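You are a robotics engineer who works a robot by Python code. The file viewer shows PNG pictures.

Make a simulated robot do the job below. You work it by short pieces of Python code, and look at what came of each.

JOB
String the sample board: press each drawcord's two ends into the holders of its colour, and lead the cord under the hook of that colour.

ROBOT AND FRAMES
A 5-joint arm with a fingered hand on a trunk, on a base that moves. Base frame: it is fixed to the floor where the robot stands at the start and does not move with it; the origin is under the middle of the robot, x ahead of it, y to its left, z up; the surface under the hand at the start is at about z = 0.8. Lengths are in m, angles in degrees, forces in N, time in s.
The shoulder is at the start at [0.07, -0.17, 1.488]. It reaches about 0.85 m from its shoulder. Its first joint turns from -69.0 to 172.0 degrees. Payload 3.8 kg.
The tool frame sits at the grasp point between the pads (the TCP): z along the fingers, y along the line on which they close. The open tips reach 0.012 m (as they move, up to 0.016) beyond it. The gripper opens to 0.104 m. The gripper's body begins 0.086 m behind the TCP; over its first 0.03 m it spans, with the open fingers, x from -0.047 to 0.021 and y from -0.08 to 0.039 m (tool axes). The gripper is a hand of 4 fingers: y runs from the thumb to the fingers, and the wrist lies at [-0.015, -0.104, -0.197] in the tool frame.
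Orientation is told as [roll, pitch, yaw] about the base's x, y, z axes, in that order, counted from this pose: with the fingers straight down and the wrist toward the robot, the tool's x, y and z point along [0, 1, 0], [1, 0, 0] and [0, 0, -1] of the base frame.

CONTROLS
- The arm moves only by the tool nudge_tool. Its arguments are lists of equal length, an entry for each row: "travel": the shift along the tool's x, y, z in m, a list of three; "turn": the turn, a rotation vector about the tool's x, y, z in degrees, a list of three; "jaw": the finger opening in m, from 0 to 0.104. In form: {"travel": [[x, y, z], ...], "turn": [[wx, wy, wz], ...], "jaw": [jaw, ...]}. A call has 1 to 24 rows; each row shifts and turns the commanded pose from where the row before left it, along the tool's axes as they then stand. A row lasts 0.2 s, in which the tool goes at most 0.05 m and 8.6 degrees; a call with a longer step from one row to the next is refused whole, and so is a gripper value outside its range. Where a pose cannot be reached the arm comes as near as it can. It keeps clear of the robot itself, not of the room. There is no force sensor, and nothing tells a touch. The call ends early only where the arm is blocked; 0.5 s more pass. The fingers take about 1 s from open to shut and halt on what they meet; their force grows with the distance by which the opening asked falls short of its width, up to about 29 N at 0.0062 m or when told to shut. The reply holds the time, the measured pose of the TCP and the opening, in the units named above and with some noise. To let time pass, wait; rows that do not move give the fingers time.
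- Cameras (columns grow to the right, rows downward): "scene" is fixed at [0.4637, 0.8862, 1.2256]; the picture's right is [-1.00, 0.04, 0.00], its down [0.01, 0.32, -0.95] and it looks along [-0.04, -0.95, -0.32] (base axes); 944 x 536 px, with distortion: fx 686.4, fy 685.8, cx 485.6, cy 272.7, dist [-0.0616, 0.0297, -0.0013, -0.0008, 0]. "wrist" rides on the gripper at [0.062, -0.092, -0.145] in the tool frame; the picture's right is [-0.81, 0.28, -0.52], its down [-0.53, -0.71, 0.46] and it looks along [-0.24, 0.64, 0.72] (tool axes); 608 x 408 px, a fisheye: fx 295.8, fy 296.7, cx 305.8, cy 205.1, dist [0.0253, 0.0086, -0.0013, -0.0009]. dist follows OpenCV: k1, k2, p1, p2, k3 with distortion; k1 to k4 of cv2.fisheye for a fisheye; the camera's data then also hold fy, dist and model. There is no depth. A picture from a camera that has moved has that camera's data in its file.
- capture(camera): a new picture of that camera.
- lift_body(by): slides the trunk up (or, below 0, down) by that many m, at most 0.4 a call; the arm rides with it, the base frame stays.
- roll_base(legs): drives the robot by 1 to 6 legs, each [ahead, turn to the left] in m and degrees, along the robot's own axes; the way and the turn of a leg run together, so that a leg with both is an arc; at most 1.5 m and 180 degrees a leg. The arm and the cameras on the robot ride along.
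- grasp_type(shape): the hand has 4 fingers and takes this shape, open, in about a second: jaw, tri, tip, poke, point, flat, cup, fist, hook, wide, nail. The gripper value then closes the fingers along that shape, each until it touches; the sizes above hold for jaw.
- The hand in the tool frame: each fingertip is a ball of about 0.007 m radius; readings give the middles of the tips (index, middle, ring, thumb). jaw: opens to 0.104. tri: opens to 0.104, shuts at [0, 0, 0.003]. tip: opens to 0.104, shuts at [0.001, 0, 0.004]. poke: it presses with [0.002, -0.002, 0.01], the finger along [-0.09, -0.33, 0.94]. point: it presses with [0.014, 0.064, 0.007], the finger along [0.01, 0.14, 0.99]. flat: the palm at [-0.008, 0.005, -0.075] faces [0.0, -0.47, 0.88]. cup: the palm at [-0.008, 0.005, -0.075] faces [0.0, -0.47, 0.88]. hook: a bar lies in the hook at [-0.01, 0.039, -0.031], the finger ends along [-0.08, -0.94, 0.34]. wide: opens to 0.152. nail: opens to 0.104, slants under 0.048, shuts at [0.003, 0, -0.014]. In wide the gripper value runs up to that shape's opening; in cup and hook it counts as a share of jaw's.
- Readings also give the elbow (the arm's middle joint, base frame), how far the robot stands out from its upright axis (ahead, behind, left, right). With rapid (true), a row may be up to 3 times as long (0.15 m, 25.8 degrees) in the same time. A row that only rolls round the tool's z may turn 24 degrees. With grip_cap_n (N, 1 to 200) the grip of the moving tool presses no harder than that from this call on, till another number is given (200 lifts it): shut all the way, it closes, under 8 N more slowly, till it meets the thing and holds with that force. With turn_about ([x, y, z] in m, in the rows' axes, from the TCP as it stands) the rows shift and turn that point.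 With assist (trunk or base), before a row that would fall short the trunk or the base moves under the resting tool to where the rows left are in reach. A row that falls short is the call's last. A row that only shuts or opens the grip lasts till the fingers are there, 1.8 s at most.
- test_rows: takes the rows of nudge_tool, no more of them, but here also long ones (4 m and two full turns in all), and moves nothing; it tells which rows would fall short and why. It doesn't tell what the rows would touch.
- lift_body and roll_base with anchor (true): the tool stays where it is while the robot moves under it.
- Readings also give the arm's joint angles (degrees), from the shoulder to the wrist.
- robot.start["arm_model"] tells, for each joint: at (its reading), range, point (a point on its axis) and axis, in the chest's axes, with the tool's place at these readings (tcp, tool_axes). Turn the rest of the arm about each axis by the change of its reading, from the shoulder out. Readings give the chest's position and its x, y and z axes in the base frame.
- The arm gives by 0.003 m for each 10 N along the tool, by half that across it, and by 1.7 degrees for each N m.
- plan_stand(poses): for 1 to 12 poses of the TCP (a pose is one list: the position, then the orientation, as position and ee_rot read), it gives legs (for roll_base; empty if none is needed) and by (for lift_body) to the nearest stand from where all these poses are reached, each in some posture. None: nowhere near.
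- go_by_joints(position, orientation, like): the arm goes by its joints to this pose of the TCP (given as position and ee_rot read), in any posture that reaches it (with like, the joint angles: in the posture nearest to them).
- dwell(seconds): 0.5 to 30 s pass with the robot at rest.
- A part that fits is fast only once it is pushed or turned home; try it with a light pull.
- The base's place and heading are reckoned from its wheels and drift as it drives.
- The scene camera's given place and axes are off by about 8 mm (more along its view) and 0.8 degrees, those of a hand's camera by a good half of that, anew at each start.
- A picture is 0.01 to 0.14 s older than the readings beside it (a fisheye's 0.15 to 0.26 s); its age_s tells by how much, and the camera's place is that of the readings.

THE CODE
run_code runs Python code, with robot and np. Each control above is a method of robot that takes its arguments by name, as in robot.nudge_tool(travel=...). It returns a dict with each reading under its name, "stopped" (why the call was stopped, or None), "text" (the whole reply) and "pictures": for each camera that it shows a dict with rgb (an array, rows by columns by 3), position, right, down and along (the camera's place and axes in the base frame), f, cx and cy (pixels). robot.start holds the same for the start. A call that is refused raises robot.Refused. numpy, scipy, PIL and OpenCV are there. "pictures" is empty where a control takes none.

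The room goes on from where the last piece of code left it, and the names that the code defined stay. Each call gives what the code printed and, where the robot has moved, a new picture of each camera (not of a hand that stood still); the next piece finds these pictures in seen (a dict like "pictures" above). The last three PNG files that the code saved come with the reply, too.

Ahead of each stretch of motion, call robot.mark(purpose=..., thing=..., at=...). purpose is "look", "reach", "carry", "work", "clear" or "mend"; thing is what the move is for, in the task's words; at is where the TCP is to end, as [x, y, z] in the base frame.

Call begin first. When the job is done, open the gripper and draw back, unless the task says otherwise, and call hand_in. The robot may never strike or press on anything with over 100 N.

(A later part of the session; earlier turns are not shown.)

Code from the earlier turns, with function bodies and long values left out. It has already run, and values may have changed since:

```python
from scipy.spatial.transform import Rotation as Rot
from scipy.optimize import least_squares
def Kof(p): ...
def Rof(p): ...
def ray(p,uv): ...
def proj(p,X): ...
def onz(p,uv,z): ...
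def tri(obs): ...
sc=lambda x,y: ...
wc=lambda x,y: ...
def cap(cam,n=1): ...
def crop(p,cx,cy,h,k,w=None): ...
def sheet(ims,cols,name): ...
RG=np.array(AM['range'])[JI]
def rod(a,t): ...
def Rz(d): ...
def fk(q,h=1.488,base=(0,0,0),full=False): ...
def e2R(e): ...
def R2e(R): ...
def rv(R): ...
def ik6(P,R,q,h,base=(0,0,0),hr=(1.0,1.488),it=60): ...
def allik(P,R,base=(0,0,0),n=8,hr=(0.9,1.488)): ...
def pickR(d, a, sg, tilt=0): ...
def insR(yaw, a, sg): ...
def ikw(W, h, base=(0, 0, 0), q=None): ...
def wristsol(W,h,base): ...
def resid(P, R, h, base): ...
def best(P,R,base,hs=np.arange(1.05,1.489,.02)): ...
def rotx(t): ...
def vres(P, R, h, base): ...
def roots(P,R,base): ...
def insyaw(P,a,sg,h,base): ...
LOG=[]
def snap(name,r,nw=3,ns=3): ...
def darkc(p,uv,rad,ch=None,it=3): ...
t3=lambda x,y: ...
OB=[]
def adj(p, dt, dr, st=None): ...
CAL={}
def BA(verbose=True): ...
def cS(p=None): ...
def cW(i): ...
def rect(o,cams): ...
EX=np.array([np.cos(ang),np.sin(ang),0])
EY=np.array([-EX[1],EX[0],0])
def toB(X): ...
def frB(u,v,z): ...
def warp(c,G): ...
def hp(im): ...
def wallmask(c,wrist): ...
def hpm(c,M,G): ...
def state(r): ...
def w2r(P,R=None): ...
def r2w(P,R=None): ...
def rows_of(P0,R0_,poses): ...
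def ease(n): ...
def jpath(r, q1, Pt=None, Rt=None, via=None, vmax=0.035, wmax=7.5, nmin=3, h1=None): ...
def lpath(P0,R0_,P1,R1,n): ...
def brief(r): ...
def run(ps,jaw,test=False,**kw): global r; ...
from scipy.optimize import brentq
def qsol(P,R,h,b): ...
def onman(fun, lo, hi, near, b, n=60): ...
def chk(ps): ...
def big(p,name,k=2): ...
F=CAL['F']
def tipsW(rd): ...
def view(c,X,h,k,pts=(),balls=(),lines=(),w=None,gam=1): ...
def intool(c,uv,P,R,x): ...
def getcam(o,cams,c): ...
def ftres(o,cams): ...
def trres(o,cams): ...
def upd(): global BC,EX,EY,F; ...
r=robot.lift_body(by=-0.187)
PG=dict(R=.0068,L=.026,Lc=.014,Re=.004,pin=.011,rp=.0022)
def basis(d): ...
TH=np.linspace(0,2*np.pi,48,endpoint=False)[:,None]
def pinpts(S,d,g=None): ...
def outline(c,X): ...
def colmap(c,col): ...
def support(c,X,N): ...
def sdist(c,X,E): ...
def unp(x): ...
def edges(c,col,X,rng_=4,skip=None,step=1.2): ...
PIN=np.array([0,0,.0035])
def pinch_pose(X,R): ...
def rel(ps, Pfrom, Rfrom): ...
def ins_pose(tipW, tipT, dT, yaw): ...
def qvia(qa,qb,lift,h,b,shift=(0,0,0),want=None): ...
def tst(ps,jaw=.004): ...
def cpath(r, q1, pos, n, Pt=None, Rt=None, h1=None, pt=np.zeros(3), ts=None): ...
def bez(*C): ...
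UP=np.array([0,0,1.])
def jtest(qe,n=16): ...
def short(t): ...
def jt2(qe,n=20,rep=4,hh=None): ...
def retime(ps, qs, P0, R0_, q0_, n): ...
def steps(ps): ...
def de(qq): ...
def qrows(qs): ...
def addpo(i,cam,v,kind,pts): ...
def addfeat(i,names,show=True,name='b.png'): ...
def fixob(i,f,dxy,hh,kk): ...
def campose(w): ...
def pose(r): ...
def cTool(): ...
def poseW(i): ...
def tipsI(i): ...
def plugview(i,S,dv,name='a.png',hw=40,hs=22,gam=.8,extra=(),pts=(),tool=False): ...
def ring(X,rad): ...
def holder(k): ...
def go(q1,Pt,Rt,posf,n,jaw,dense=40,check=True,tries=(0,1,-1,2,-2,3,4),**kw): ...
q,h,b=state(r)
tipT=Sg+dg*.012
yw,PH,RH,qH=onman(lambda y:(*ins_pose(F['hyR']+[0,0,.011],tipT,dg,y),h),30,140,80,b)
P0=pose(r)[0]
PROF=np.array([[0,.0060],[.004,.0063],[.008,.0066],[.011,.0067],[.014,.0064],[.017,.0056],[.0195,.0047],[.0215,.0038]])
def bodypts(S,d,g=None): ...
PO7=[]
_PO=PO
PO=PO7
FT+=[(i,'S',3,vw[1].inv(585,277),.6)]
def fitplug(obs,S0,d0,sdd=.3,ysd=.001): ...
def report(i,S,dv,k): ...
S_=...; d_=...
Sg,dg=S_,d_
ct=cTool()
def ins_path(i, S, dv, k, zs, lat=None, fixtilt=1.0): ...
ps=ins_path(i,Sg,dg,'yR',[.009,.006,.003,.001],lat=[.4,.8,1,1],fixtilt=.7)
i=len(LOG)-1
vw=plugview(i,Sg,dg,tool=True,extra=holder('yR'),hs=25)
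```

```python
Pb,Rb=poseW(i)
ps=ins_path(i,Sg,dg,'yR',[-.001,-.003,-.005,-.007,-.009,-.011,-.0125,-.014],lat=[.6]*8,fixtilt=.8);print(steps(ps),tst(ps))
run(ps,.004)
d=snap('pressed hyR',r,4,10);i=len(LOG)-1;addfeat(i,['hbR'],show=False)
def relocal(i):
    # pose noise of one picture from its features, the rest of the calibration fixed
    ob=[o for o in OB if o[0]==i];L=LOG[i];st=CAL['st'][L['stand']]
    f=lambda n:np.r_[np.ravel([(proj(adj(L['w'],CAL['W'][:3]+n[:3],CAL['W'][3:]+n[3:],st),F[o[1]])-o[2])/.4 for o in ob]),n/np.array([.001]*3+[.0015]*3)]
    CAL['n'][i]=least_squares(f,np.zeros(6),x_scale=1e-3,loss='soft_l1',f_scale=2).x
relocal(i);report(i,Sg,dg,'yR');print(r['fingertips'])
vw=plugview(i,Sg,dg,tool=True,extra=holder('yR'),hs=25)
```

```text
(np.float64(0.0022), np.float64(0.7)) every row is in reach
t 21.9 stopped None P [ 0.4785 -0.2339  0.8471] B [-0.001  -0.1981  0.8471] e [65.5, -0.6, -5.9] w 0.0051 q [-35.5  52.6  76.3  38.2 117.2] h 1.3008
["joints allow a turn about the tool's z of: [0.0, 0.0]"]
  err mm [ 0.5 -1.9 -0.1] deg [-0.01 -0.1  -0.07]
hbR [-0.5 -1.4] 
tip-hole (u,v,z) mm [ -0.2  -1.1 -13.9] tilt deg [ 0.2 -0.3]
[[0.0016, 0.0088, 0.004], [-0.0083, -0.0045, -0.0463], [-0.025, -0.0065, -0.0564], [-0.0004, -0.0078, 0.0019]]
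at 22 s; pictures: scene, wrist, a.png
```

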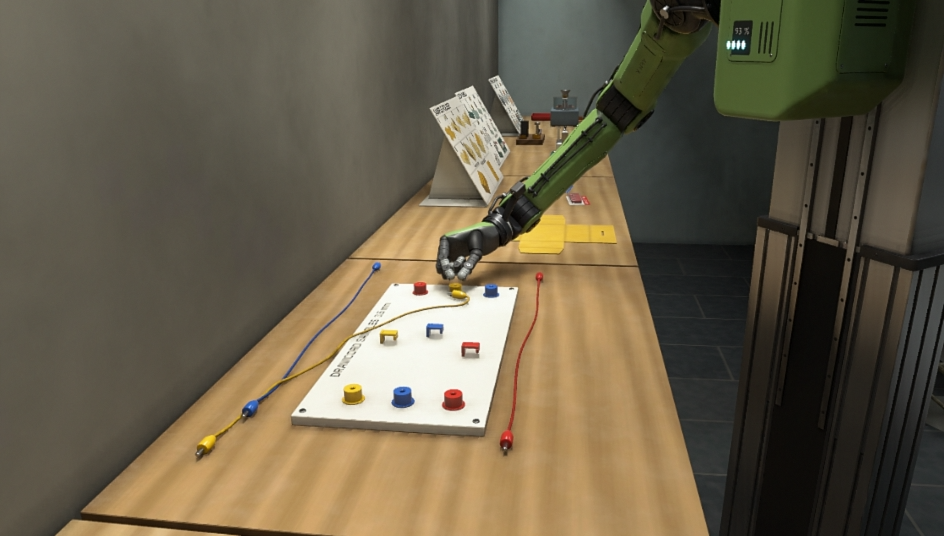

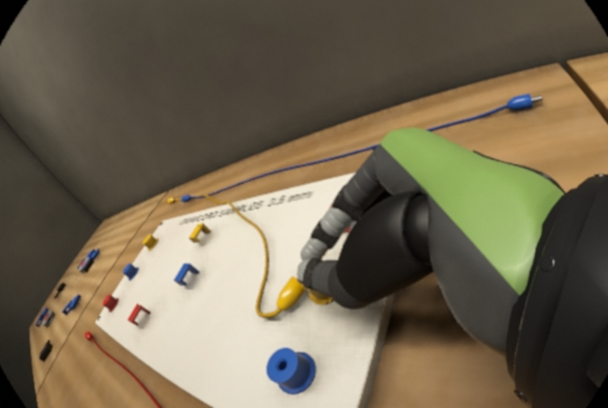

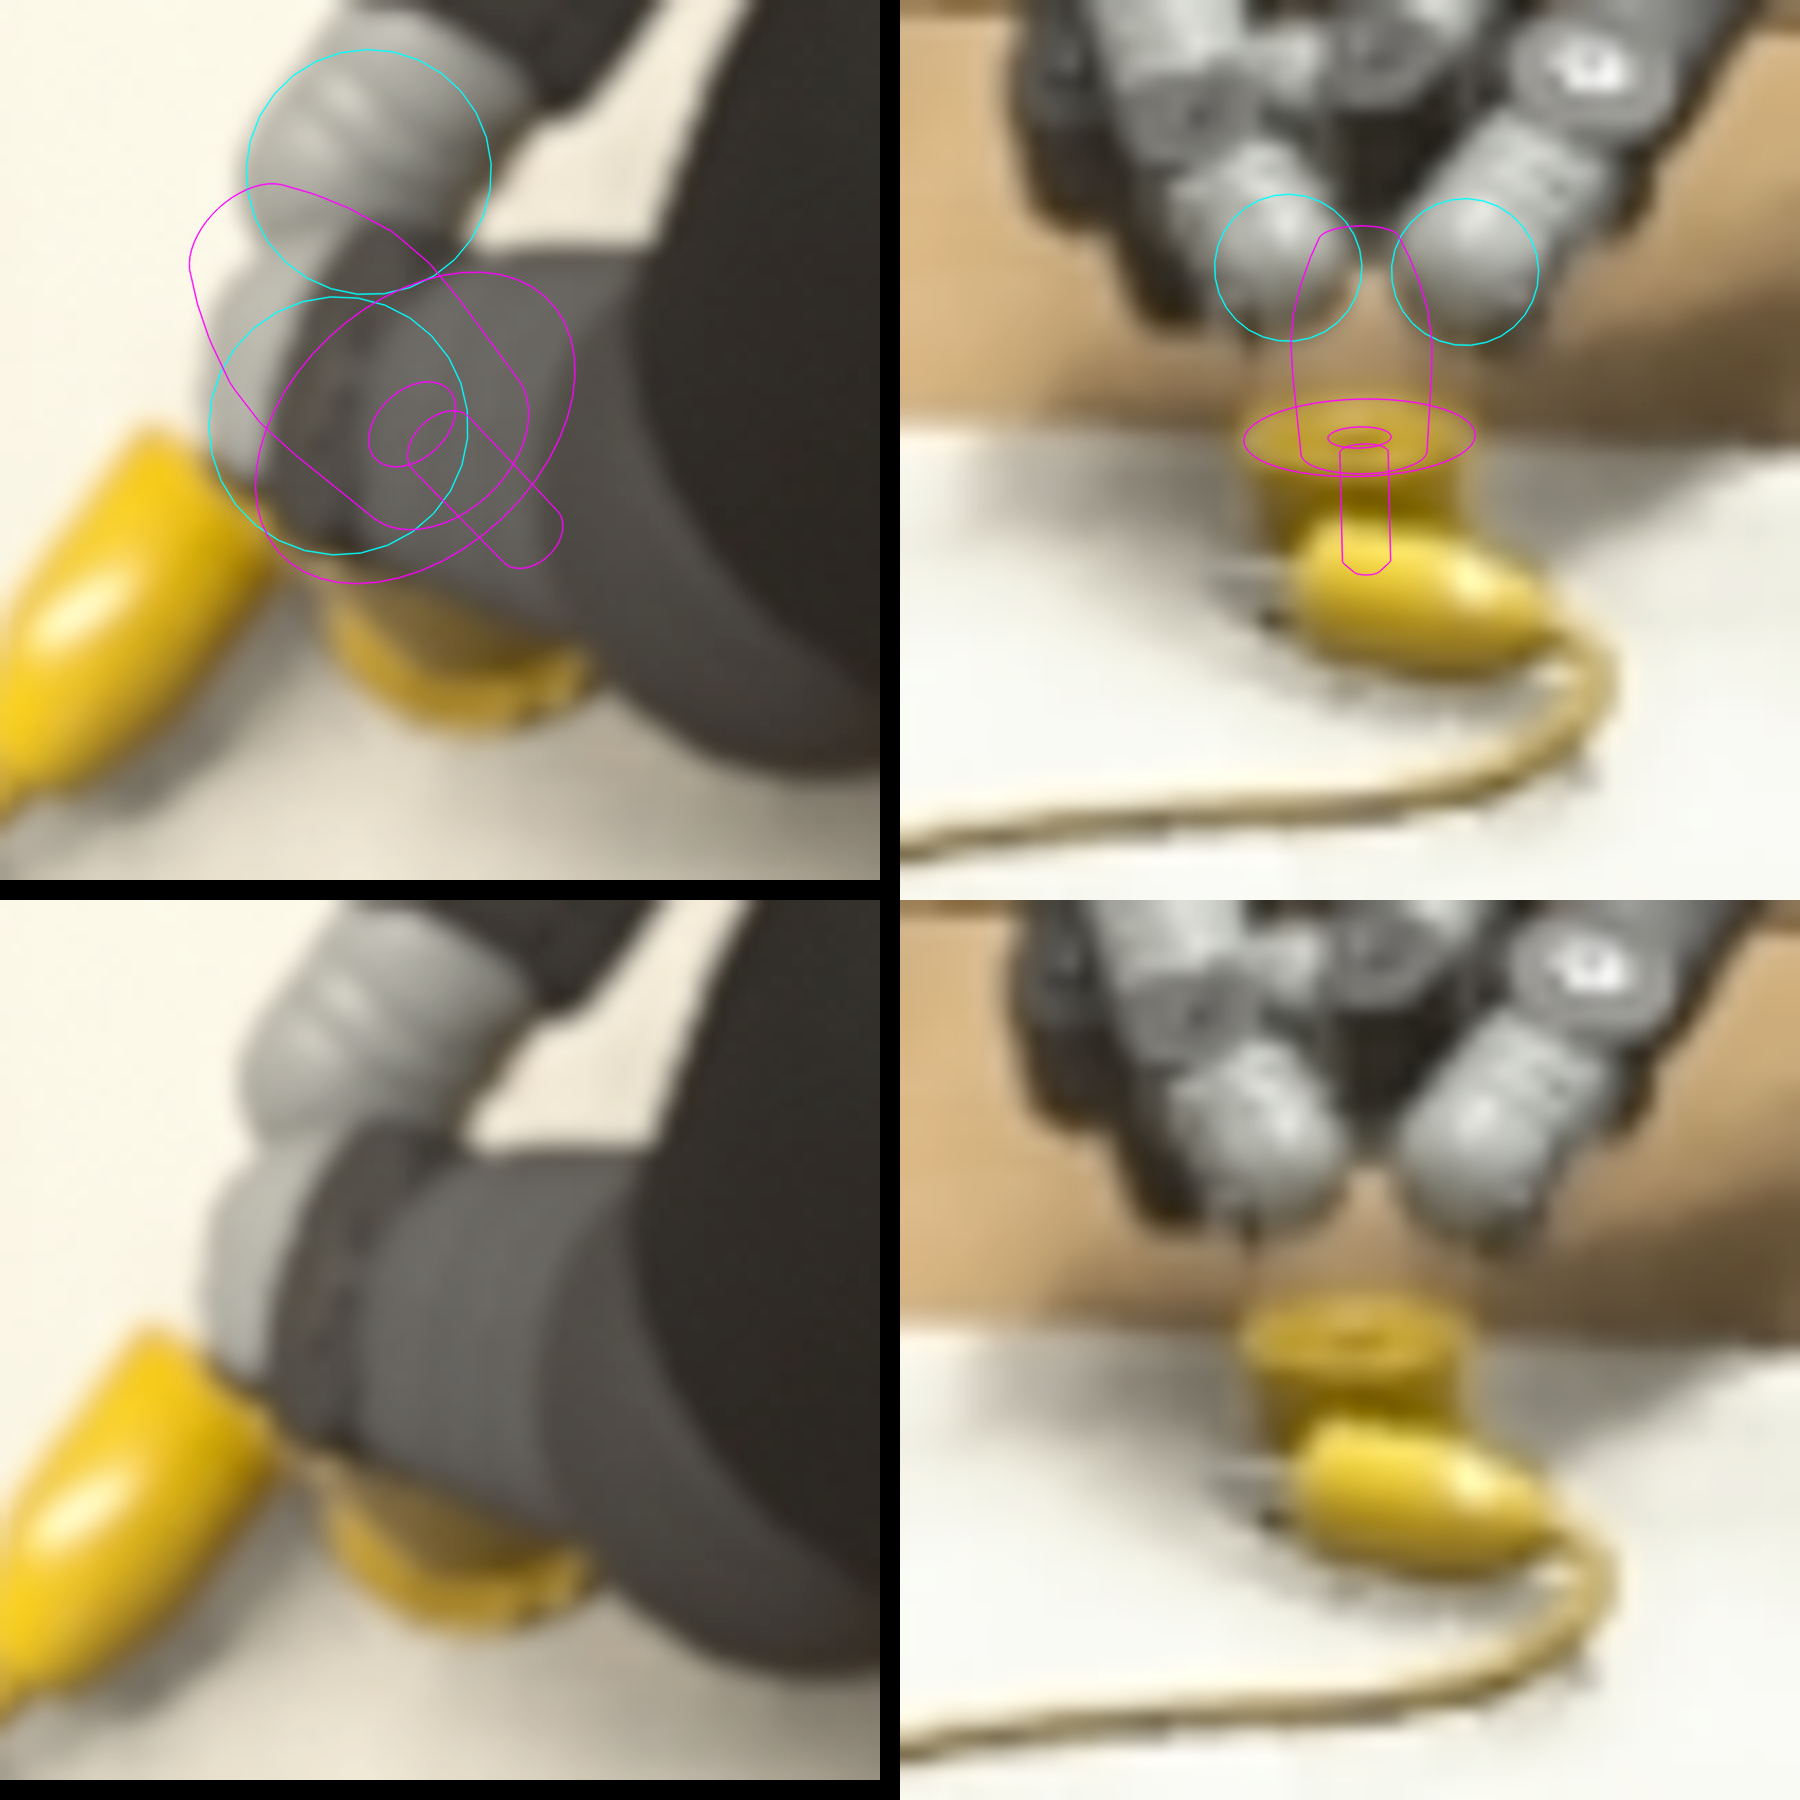

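```python
def fitworld(obs,S0,d0,z=None,zsd=.0007):
    # obs: (camera dict, kind, uv)
    e1,e2=basis(d0)
    def un(x):d=d0+x[3]*e1+x[4]*e2;return x[:3],d/np.linalg.norm(d)
    def f(x):
        S,d=un(x);out=[]
        for c,kind,U in obs:
            U=np.atleast_2d(U);sd=.5 if c['model']=='fisheye' else .35
            if kind=='edge':out+=list(sdist(c,bodypts(S,d),U)/sd/np.sqrt(max(1,len(U)/8)))
            else:out+=list(((proj(c,S+d*{'tail':-PG['L'],'tip':PG['pin']-.0003,'sh':0}[kind])-U)/(sd*(1.6 if kind=='tail' else .8))).ravel())
        if z is not None:out+=[((S-d*.011)[2]-z)/zsd,d[2]/.05]
        return np.array(out)
    sol=least_squares(f,np.r_[S0,0,0],x_scale=np.r_[[1e-3]*3,.05,.05],loss='soft_l1',f_scale=1.5);S,d=un(sol.x)
    print('S',toB(S),'mid z',round((S-d*.011)[2],4),'heading',round(np.degrees(np.arctan2(d[1],d[0])),1),'pitch',round(np.degrees(np.arcsin(d[2])),1),'cost',round(sol.cost,1));return S,d
def autofit(cams,col,S,dv,z,extra=(),rng_=4,it=3,skipf=None,zsd=.0007):
    for k in range(it):
        ob=list(extra)
        for c in cams:
            px=c['f']/np.linalg.norm(S-c['position']);ut=proj(c,S-dv*.0225)
            sk=lambda p,c=c,ut=ut,px=px:np.linalg.norm(p-ut)<.0028*px or (skipf is not None and skipf(c,p))
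            E=edges(c,col,bodypts(S,dv),rng_ if k==0 else 2.5,skip=sk)
            if len(E):ob.append((c,'edge',E))
        S,dv=fitworld(ob,S,dv,z,zsd)
    return S,dv
cw,cs=cW(i),cS(LOG[i]['s']);ZB=.8153
tail=tri([(cw,(279,308)),(cs,vw[1].inv(655,632))]);print(toB(tail[0]),tail[1]);tp=onz(cs,vw[1].inv(318,572),tail[0][2]);dv=tp-tail[0];print(np.linalg.norm(dv));dv/=np.linalg.norm(dv)
S_,d_=autofit([cw],'y',tail[0]+dv*.0215,dv,ZB+.0067,extra=[(cs,'tip',vw[1].inv(312,572)),(cs,'tail',vw[1].inv(655,632)),(cs,'edge',[vw[1].inv(*p) for p in [(425,522),(500,537),(580,548),(620,570),(450,668),(540,682),(600,672)]])],skipf=lambda c,p:p[0]>298 and p[1]<290,zsd=.002)
plugview(i,S_,d_,extra=holder('yR')+[ring(F['hyR']*[1,1,0]+[0,0,ZB+.001],.014)],hw=56,hs=28);print(toB(F['hyR']),toB(S_-d_*.010))
```

```text
[-0.0225 -0.1613  0.823 ] [array([-0.1,  1.1]), array([-0.4, -0.2])]
0.035386853350660705
S [-0.0001 -0.1689  0.8231] mid z 0.823 heading -27.2 pitch 0.4 cost 7.2
S [ 0.     -0.1691  0.823 ] mid z 0.823 heading -27.9 pitch 0.2 cost 6.9
S [ 0.     -0.169   0.8231] mid z 0.823 heading -27.8 pitch 0.2 cost 6.7
[-0.0002 -0.1897  0.8311] [-0.0095 -0.1658  0.823 ]
at 22 s; pictures: a.png
```

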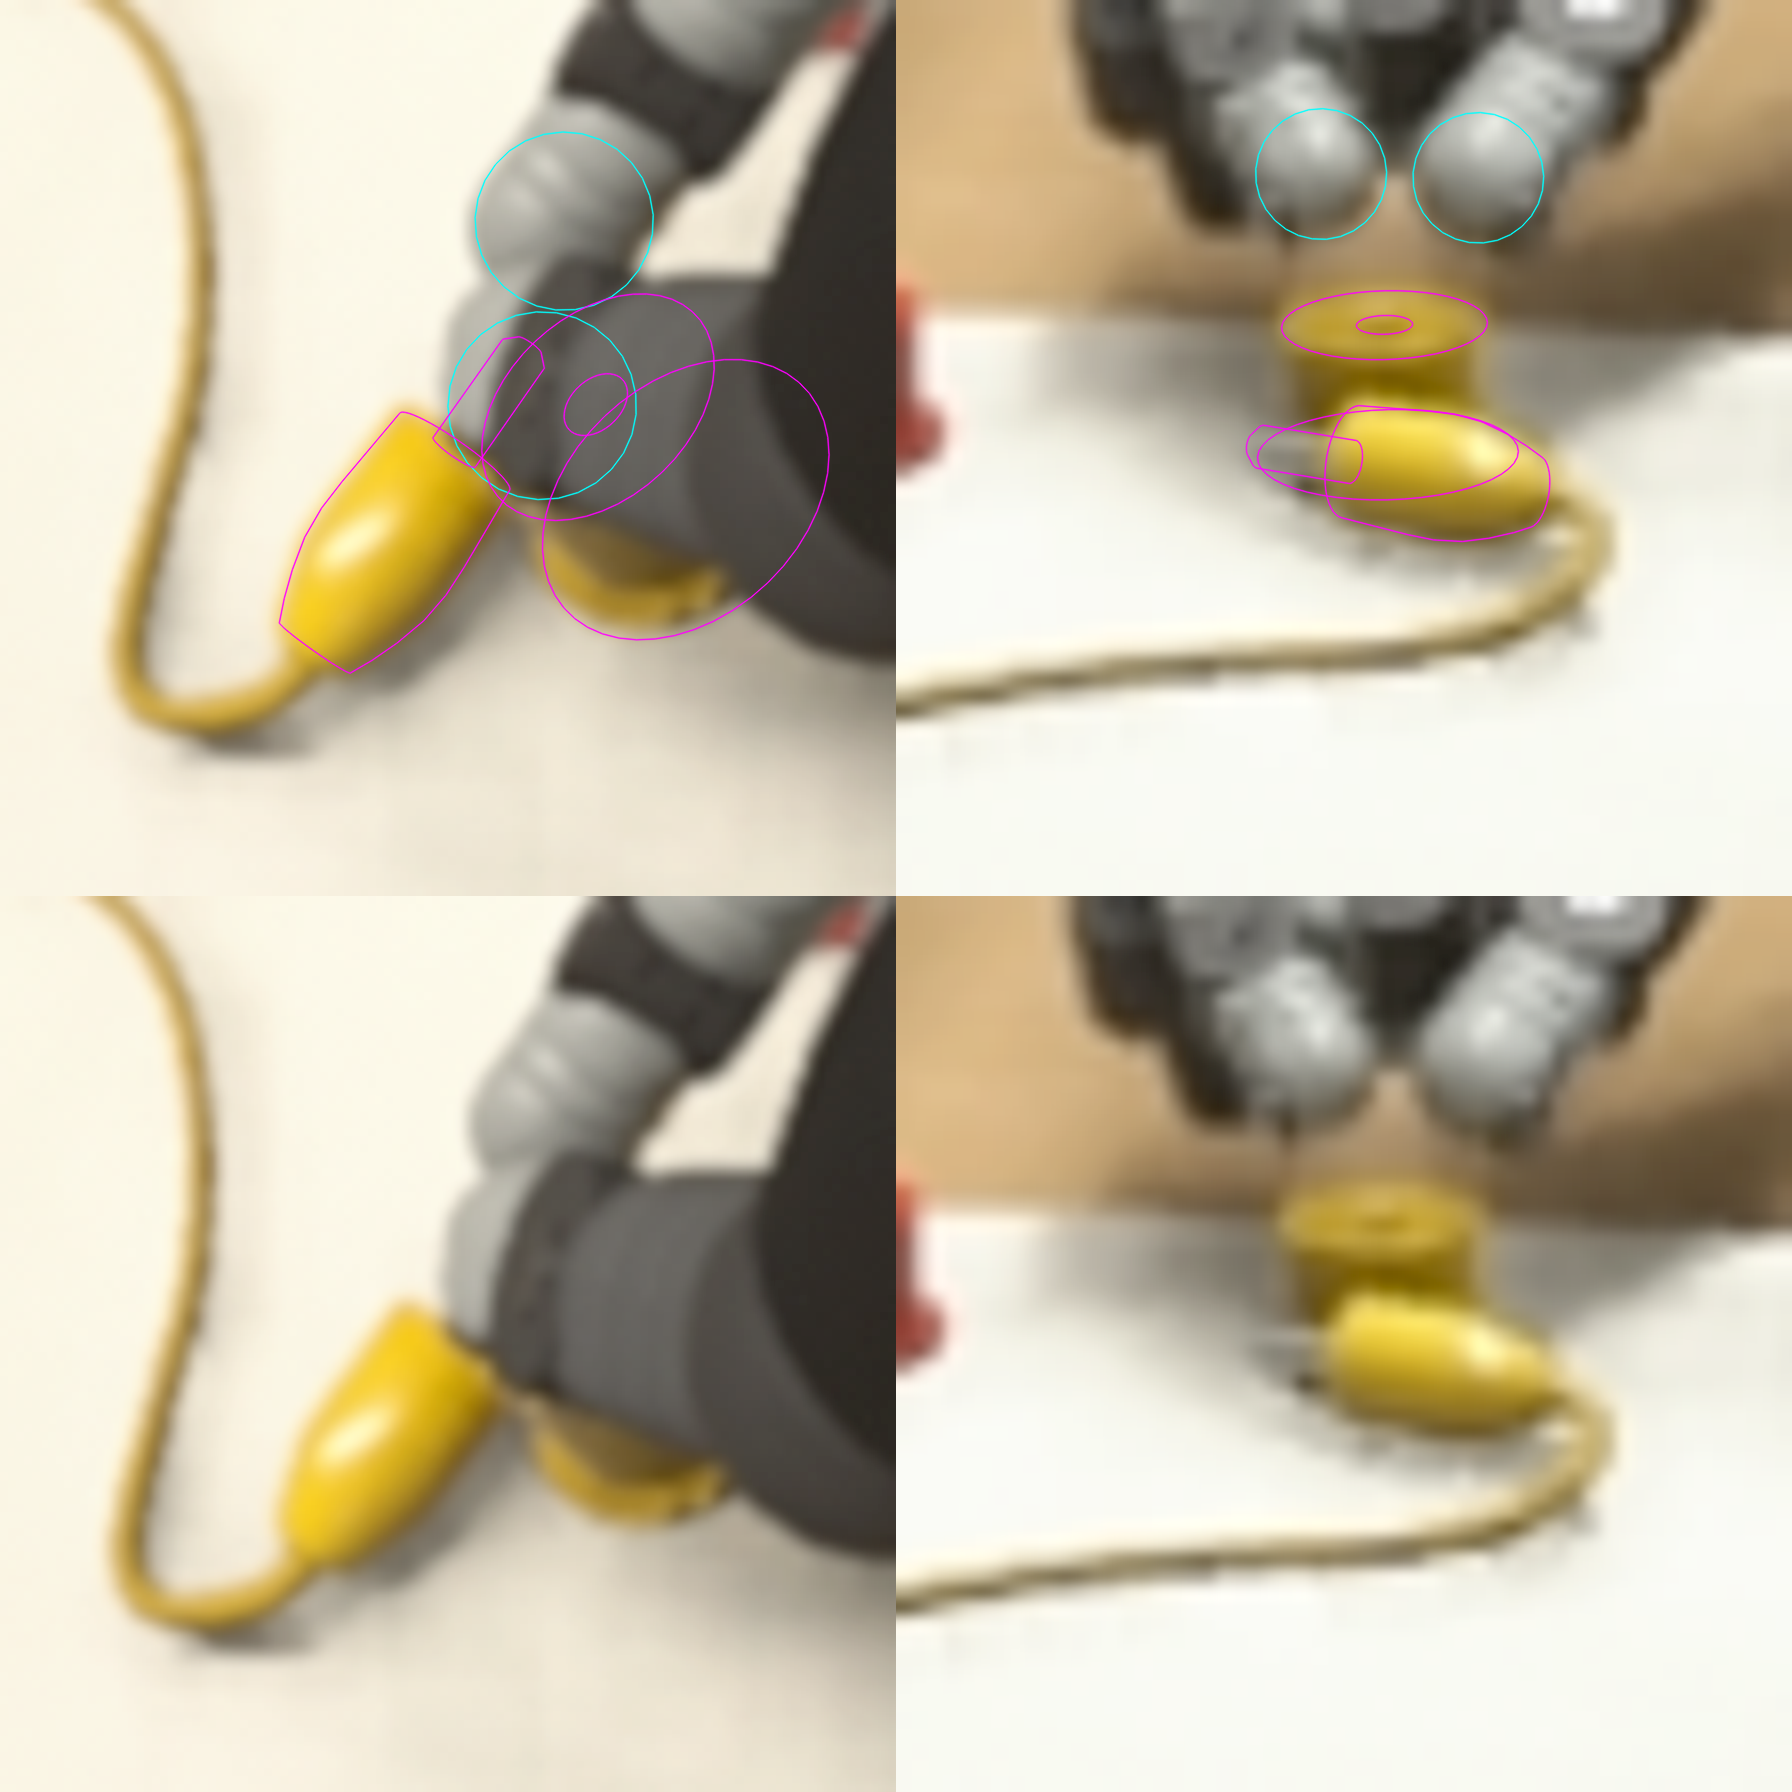

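```python
ZB=.8163;q,h,b=state(r);Sp,dp=S_.copy(),d_*[1,1,0]/np.linalg.norm(d_[:2]);npl=np.cross(UP,dp)
print('cord',[toB(onz(cw,u,ZB+.002))[:2].round(3).tolist() for u in [(268,317),(258,308),(262,290),(267,270),(266,245),(255,225)]])
for a in (45,50,55,60,65,70):
    P,R=pinch_pose((Sp-dp*.0095)*[1,1,0]+[0,0,ZB+.006],pickR(dp,a,-1,0));print(a,roots(P,R,b),'| e now',qsol(P,R,h,b))
for a in (45,50,55,60):
    print(a,[onman(lambda t:(*pinch_pose((Sp-dp*.0095)*[1,1,0]+[0,0,ZB+.006],pickR(dp,a,-1,t)),h),-40,40,0,b)[k_] for k_ in (0,3)])
```

```text
cord [[-0.028, -0.149], [-0.021, -0.135], [-0.005, -0.13], [0.014, -0.125], [0.042, -0.108], [0.071, -0.075]]
45 h1.43[-26 25 84 -3] ez1.15 de0.3 | e now (np.float64(-6.096089082334664), array([-39.0143,  43.3598, 115.4192, -24.9598, -12.6456]))
50 h1.33[-36 41 110 -22] ez1.11 de0.5 | e now (np.float64(-2.063492781966077), array([-38.8954,  47.3545, 115.7498, -26.2931,  -5.5831]))
55 h1.28[-42 57 119 -28] ez1.12 de1.2 | e now (np.float64(2.1670987370126107), array([-38.644 ,  51.2429, 115.5334, -26.3856,   1.3151]))
60 h1.26[-46 70 122 -28] ez1.16 de2.8 | e now (np.float64(6.5309268308944235), array([-38.2198,  54.8519, 114.7732, -25.2819,   7.9675]))
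65 h1.25[-50 80 121 -24] ez1.19 de6.1 | e now (np.float64(11.013679899047649), array([-37.5482,  57.9904, 113.4802, -23.0964,  14.2738]))
70 miss 6 at h1.26 | e now (np.float64(15.665894581492273), array([-36.5232,  60.4665, 111.6716, -20.0076,  20.1265]))
45 [-13.635730434229458, array([-32.6658,  39.2478, 119.1295, -44.2049, -24.418 ])]
50 [-3.3338111674081663, array([-37.3677,  46.6158, 116.8854, -31.146 ,  -8.0315])]
55 [2.944724775094056, array([-39.9864,  51.7203, 114.4103, -22.0467,   3.1726])]
60 [7.989360790211615, array([-41.7533,  55.6434, 111.4566, -13.5121,  12.1302])]
at 22 s; pictures: none, as the robot has not moved
```

```python
def gp(S,dv,s_,l,z):
    n=np.cross(UP,dv);return (S-dv*s_+n*l)*[1,1,0]+[0,0,z]
aG,PG_,RG_,qG=onman(lambda a:(*pinch_pose(gp(Sp,dp,.0095,.0045,ZB+.006),pickR(dp,a,-1,0)),h),40,70,52,b);print(aG,qG)
aH,PH,RH,qH=onman(lambda a:(*pinch_pose(gp(Sp,dp,.019,.0038,ZB+.032),pickR(dp,a,-1,0)),h),35,70,52,b);print(aH,qH)
robot.mark(purpose='mend',thing='yellow drawcord, right end, fallen on the board',at=PG_.round(3).tolist())
P0=pose(r)[0]
go(qH,PH,RH,bez(P0,P0+.035*UP,PH+.03*UP,PH),21,lambda m:np.minimum(.028,np.linspace(.008,.06,m)))
d=snap('over fallen yR',r,4,6);i=len(LOG)-1;print(r['fingertips'])
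vw=plugview(i,Sp,dp,extra=holder('yR'),hw=64,hs=32)
```

```text
51.606721458346854 [-37.8378  47.6659 115.7603 -27.134   -4.3158]
55.475543020925436 [-41.7647  57.0647 121.556  -30.4389   7.4166]
Traceback (most recent call last):
  File "code45", line 8, in <module>
    go(qH,PH,RH,bez(P0,P0+.035*UP,PH+.03*UP,PH),21,lambda m:np.minimum(.028,np.linspace(.008,.06,m)))
    ~~^^^^^^^^^^^^^^^^^^^^^^^^^^^^^^^^^^^^^^^^^^^^^^^^^^^^^^^^^^^^^^^^^^^^^^^^^^^^^^^^^^^^^^^^^^^^^^^
  File "code39", line 23, in go
    else:raise RuntimeError('no path %s'%(st,))
         ^^^^^^^^^^^^^^^^^^^^^^^^^^^^^^^^^^^^^^
RuntimeError: no path (np.float64(0.0054), np.float64(8.96))
at 22 s; pictures: none, as the robot has not moved
```

```python
def ease(n):
    k=np.arange(n)+.5;ra=min(3.,n/2.5);v=np.minimum(1,np.minimum(k/ra,(n-k)/ra)*.85+.15);return np.cumsum(v)/v.sum()
def retime(ps,qs,P0,R0_,q0_,n):
    from scipy.spatial.transform import Slerp
    Ps=np.array([P0]+[p for p,_ in ps]);Rs=Rot.from_matrix([R0_]+[x for _,x in ps]);Q=np.vstack([q0_,qs])
    dr=np.degrees((Rs[1:]*Rs[:-1].inv()).magnitude())
    ds=np.sqrt(.15*(np.diff(Q,axis=0)**2).sum(1)+dr**2+(np.linalg.norm(np.diff(Ps,axis=0),axis=1)*300)**2)+1e-9;S=np.r_[0,np.cumsum(ds)];S/=S[-1]
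    t=np.clip(ease(n),0,1);Rn=Slerp(S,Rs)(t).as_matrix();Pn=np.array([np.interp(t,S,Ps[:,k]) for k in range(3)]).T
    return list(zip(Pn,Rn)),np.array([np.interp(t,S,Q[:,k]) for k in range(5)]).T
go(qH,PH,RH,bez(P0,P0+.035*UP,PH+.03*UP,PH),22,lambda m:np.minimum(.028,np.linspace(.008,.06,m)),tries=(0,1,2,-1))
d=snap('over fallen yR',r,4,6);i=len(LOG)-1;print(r['fingertips'])
vw=plugview(i,Sp,dp,extra=holder('yR'),hw=64,hs=32)
```

```text
22 row 14, 15, 16, 20 (row 14:  short by 0.002 m and 5.0 degree
23 row 15, 16, 21 (row 15:  short by 0.002 m and 6.0 degrees; a
24 row 16, 22 (row 16:  short by 0.002 m and 4.0 degrees; anoth
21 row 13, 14, 15, 16, 19, 21 (row 13:  short by 0.001 m and 3.
Traceback (most recent call last):
  File "code46", line 11, in <module>
    go(qH,PH,RH,bez(P0,P0+.035*UP,PH+.03*UP,PH),22,lambda m:np.minimum(.028,np.linspace(.008,.06,m)),tries=(0,1,2,-1))
    ~~^^^^^^^^^^^^^^^^^^^^^^^^^^^^^^^^^^^^^^^^^^^^^^^^^^^^^^^^^^^^^^^^^^^^^^^^^^^^^^^^^^^^^^^^^^^^^^^^^^^^^^^^^^^^^^^^
  File "code39", line 23, in go
    else:raise RuntimeError('no path %s'%(st,))
         ^^^^^^^^^^^^^^^^^^^^^^^^^^^^^^^^^^^^^^
RuntimeError: no path (np.float64(0.0051), np.float64(7.58))
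at 22 s; pictures: scene, wrist
```

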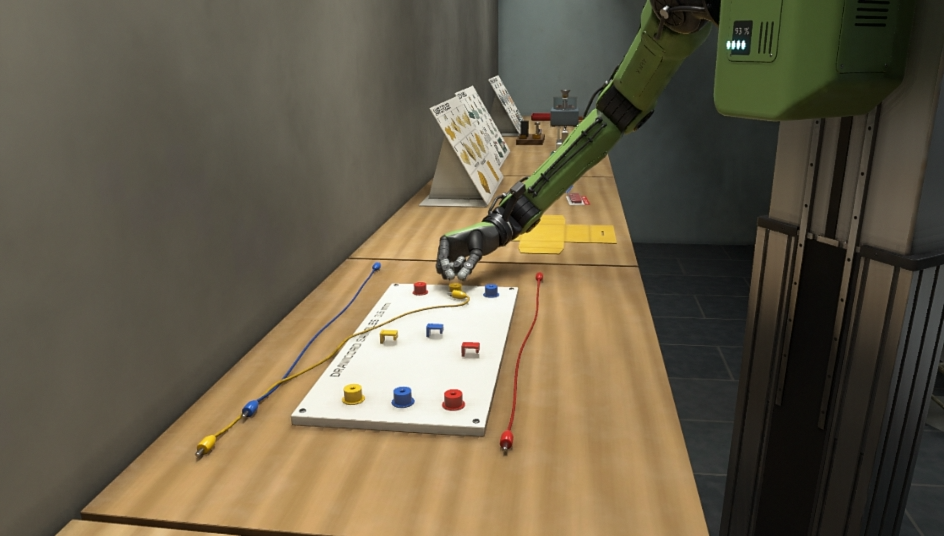

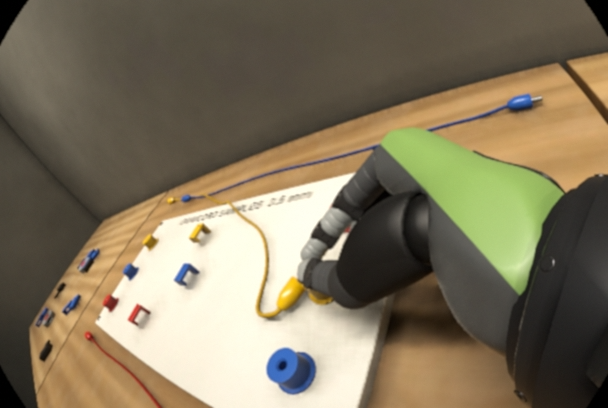

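```python
P0,R0r=pose(r)
dps,dqs=cpath(r,qH,bez(P0,P0+.035*UP,PH+.03*UP,PH),40,PH,RH,ts=np.arange(1,41)/40)
ps,qs=retime(dps,dqs,P0,R0r,q,22)
for x in qs:print(x.round(0),round(float(de(x)),1))
print(tst(ps))
```

```text
[-36.  54.  77.  38. 116.] 2.5
[-37.  55.  78.  37. 113.] 2.6
[-38.  58.  80.  36. 110.] 2.9
[-40.  61.  82.  35. 105.] 3.2
[-41.  64.  85.  33. 100.] 3.6
[-42.  67.  87.  32.  95.] 4.1
[-44.  69.  89.  31.  90.] 4.7
[-45.  72.  91.  29.  85.] 5.4
[-46.  74.  93.  27.  80.] 6.3
[-47.  76.  95.  25.  74.] 7.4
[-48.  79.  98.  22.  69.] 8.9
[-49.  81. 100.  18.  64.] 11.1
[-50.  83. 104.  12.  59.] 15.9
[-49.  81. 108.   1.  56.] 10.6
[-48.  78. 113.  -9.  53.] 7.5
[-47.  76. 117. -20.  49.] 5.4
[-46.  74. 122. -30.  46.] 3.7
[-45.  70. 122. -29.  36.] 2.8
[-44.  65. 122. -29.  26.] 2.1
[-43.  61. 122. -30.  17.] 1.6
[-42.  58. 122. -30.  10.] 1.4
[-42.  57. 122. -30.   7.] 1.2
would fall short: row 14, 15, 16, 20 (row 14: the arm can't take that pose from this posture; short by 0.002 m and 5.0 degrees; another posture of the arm reaches the last pose; with assist the robot looks for a place from which the rows are in reach)
at 22 s; pictures: scene, wrist
```

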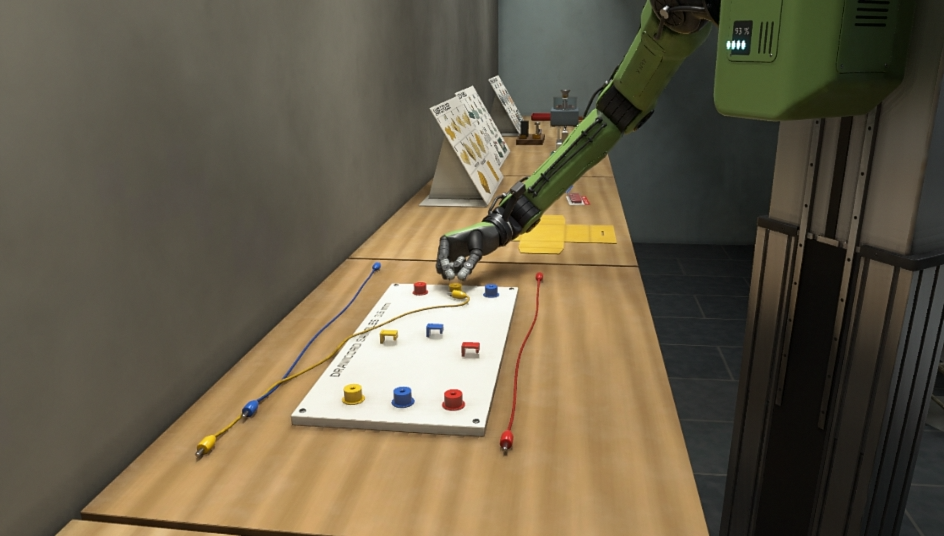

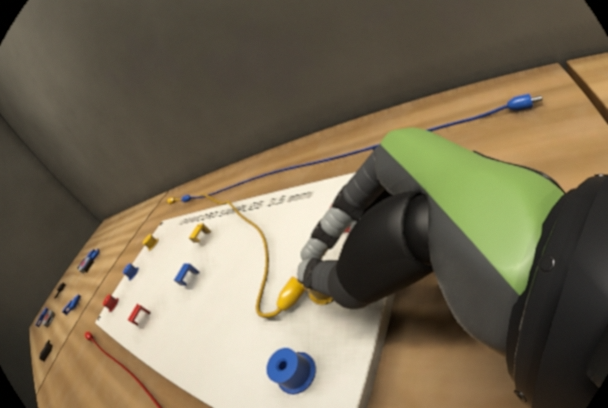

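```python
from math import comb
def bern(t,n): t=np.atleast_1d(t)[:,None];k=np.arange(n+1);return np.array([comb(n,j) for j in k])*t**k*(1-t)**(n-k)
def plan(q1,Pt,Rt,posf,deg=5,wp=1.,h1=None,wq=1.):
    q,h,b=state(r);P0,R0r=pose(r);h1=h if h1 is None else h1
    pa,ra=fk(q,h,b);pb,rb=fk(q1,h1,b);T=np.linspace(0,1,17)[1:-1];B=bern(T,deg)
    lin=q+np.linspace(0,1,deg+1)[:,None]*(q1-q);want=np.array([posf(t)-(1-t)*(P0-pa)-t*(Pt-pb) for t in T])
    def C(x): c=lin.copy();c[1:-1]+=x.reshape(-1,5);return c
    def f(x):
        c=C(x);Q=B@c;pp=np.array([fk(a,h+(h1-h)*t,b)[0] for a,t in zip(Q,T)])
        return np.r_[((pp-want)*250*wp).ravel(),np.diff(c,2,axis=0).ravel()*.06*wq,x*.02*wq,np.clip(RG[:,0]+4-Q,0,None).ravel(),np.clip(Q-RG[:,1]+4,0,None).ravel()]
    c=C(least_squares(f,np.zeros((deg-1)*5),max_nfev=40).x)
    wa,wb=rv(R0r@ra.T),rv(Rt@rb.T)
    def at(t):
        qq=(bern(t,deg)@c)[0];p,R=fk(qq,h+(h1-h)*t,b);return p+(1-t)*(P0-pa)+t*(Pt-pb),Rot.from_rotvec((1-t)*wa+t*wb).as_matrix()@R,qq
    return at
def sample(at,n,t0=0,t1=1):
    T=np.linspace(t0,t1,81);A=[at(t) for t in T];Ps=np.array([a[0] for a in A]);Rs=Rot.from_matrix([a[1] for a in A]);Q=np.array([a[2] for a in A])
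    ds=np.sqrt(.15*(np.diff(Q,axis=0)**2).sum(1)+np.degrees((Rs[1:]*Rs[:-1].inv()).magnitude())**2+(np.linalg.norm(np.diff(Ps,axis=0),axis=1)*300)**2)+1e-9
    S=np.r_[0,np.cumsum(ds)];A=[at(t) for t in np.interp(ease(n),S/S[-1],T)]
    return [a[:2] for a in A],np.array([a[2] for a in A])
def prep(at,nmin=4,t1=1,vmax=.03,wmax=8.,show=True,verbose=False):
    good=0
    for n in range(nmin,49):
        ps,qs=sample(at,n,0,t1);st=steps(ps)
        if st[0]>vmax or st[1]>wmax:continue
        t=tst(ps[:24])
        if t.startswith('every'):
            if show:print('rows',n,st,'q range',qs.min(0).round(),qs.max(0).round());chk(ps)
            if verbose:print(np.array([toB(r2w(p)) for p,_ in ps[::2]]).round(3))
            return ps
        print(n,short(t)[:70]);good+=1
        if good>7:break
    raise RuntimeError('no path')
ps=prep(plan(qH,PH,RH,bez(P0,P0+.04*UP,PH+.025*UP,PH)),verbose=True)
```

```text
rows 21 (np.float64(0.0052), np.float64(7.71)) q range [-53.  54.  77. -30.   7.] [-36.  90. 122.  37. 116.]
max u [ 0.041  0.051  0.034 -0.019  0.043  0.06   0.043 -0.087 -0.027  0.047] 
min z [0.897 0.868 0.848 0.846 0.849 0.844 0.846 0.936 0.919 0.828]
[[-0.001 -0.198  0.849]
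 [-0.001 -0.197  0.855]
 [-0.003 -0.195  0.863]
 [-0.004 -0.192  0.869]
 [-0.006 -0.188  0.873]
 [-0.008 -0.181  0.874]
 [-0.011 -0.173  0.871]
 [-0.015 -0.165  0.865]
 [-0.016 -0.161  0.86 ]
 [-0.017 -0.16   0.855]
 [-0.019 -0.159  0.851]]
at 22 s; pictures: scene, wrist
```

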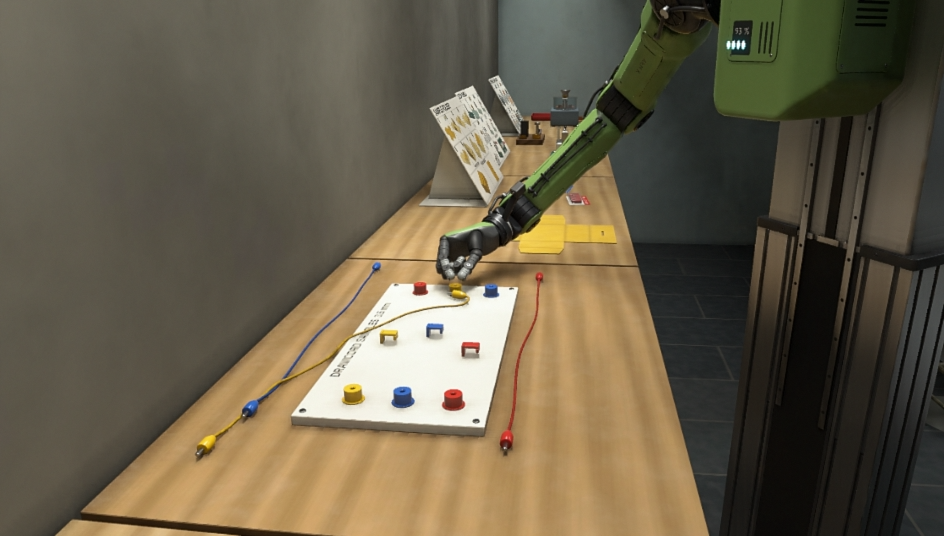

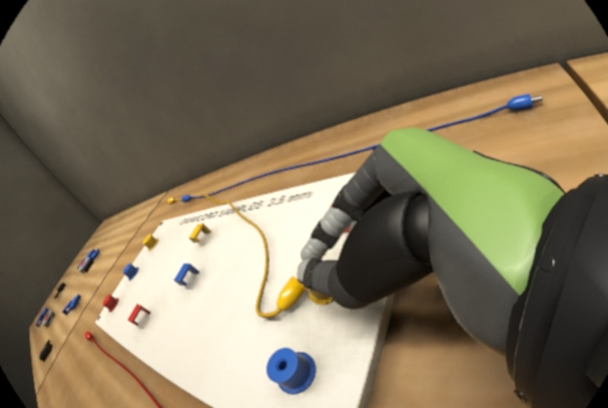

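```python
def openr(m,w0,w1,k=6): return np.interp(np.arange(1,m+1),[0,k],[w0,w1])
run(ps,openr(len(ps),.004,.028))
d=snap('over fallen yR',r,4,6);i=len(LOG)-1;print(r['fingertips'])
vw=plugview(i,Sp,dp,extra=holder('yR'),hw=64,hs=32)
```

```text
t 26.8 stopped None P [ 0.4653 -0.1927  0.8491] B [-0.0207 -0.1596  0.8491] e [-34.5, 0.1, 61.9] w 0.0285 q [-41.8  56.8 121.5 -30.4   7.3] h 1.3004
["joints allow a turn about the tool's z of: [0.0, 0.0]"]
  err mm [-2.2 -0.5 -2.1] deg [ 0.12  0.06 -0.07]
[[-0.0001, 0.0213, 0.0037], [-0.0083, -0.0045, -0.0463], [-0.025, -0.0065, -0.0564], [0.0005, -0.0213, 0.0032]]
at 27 s; pictures: scene, wrist, a.png
```

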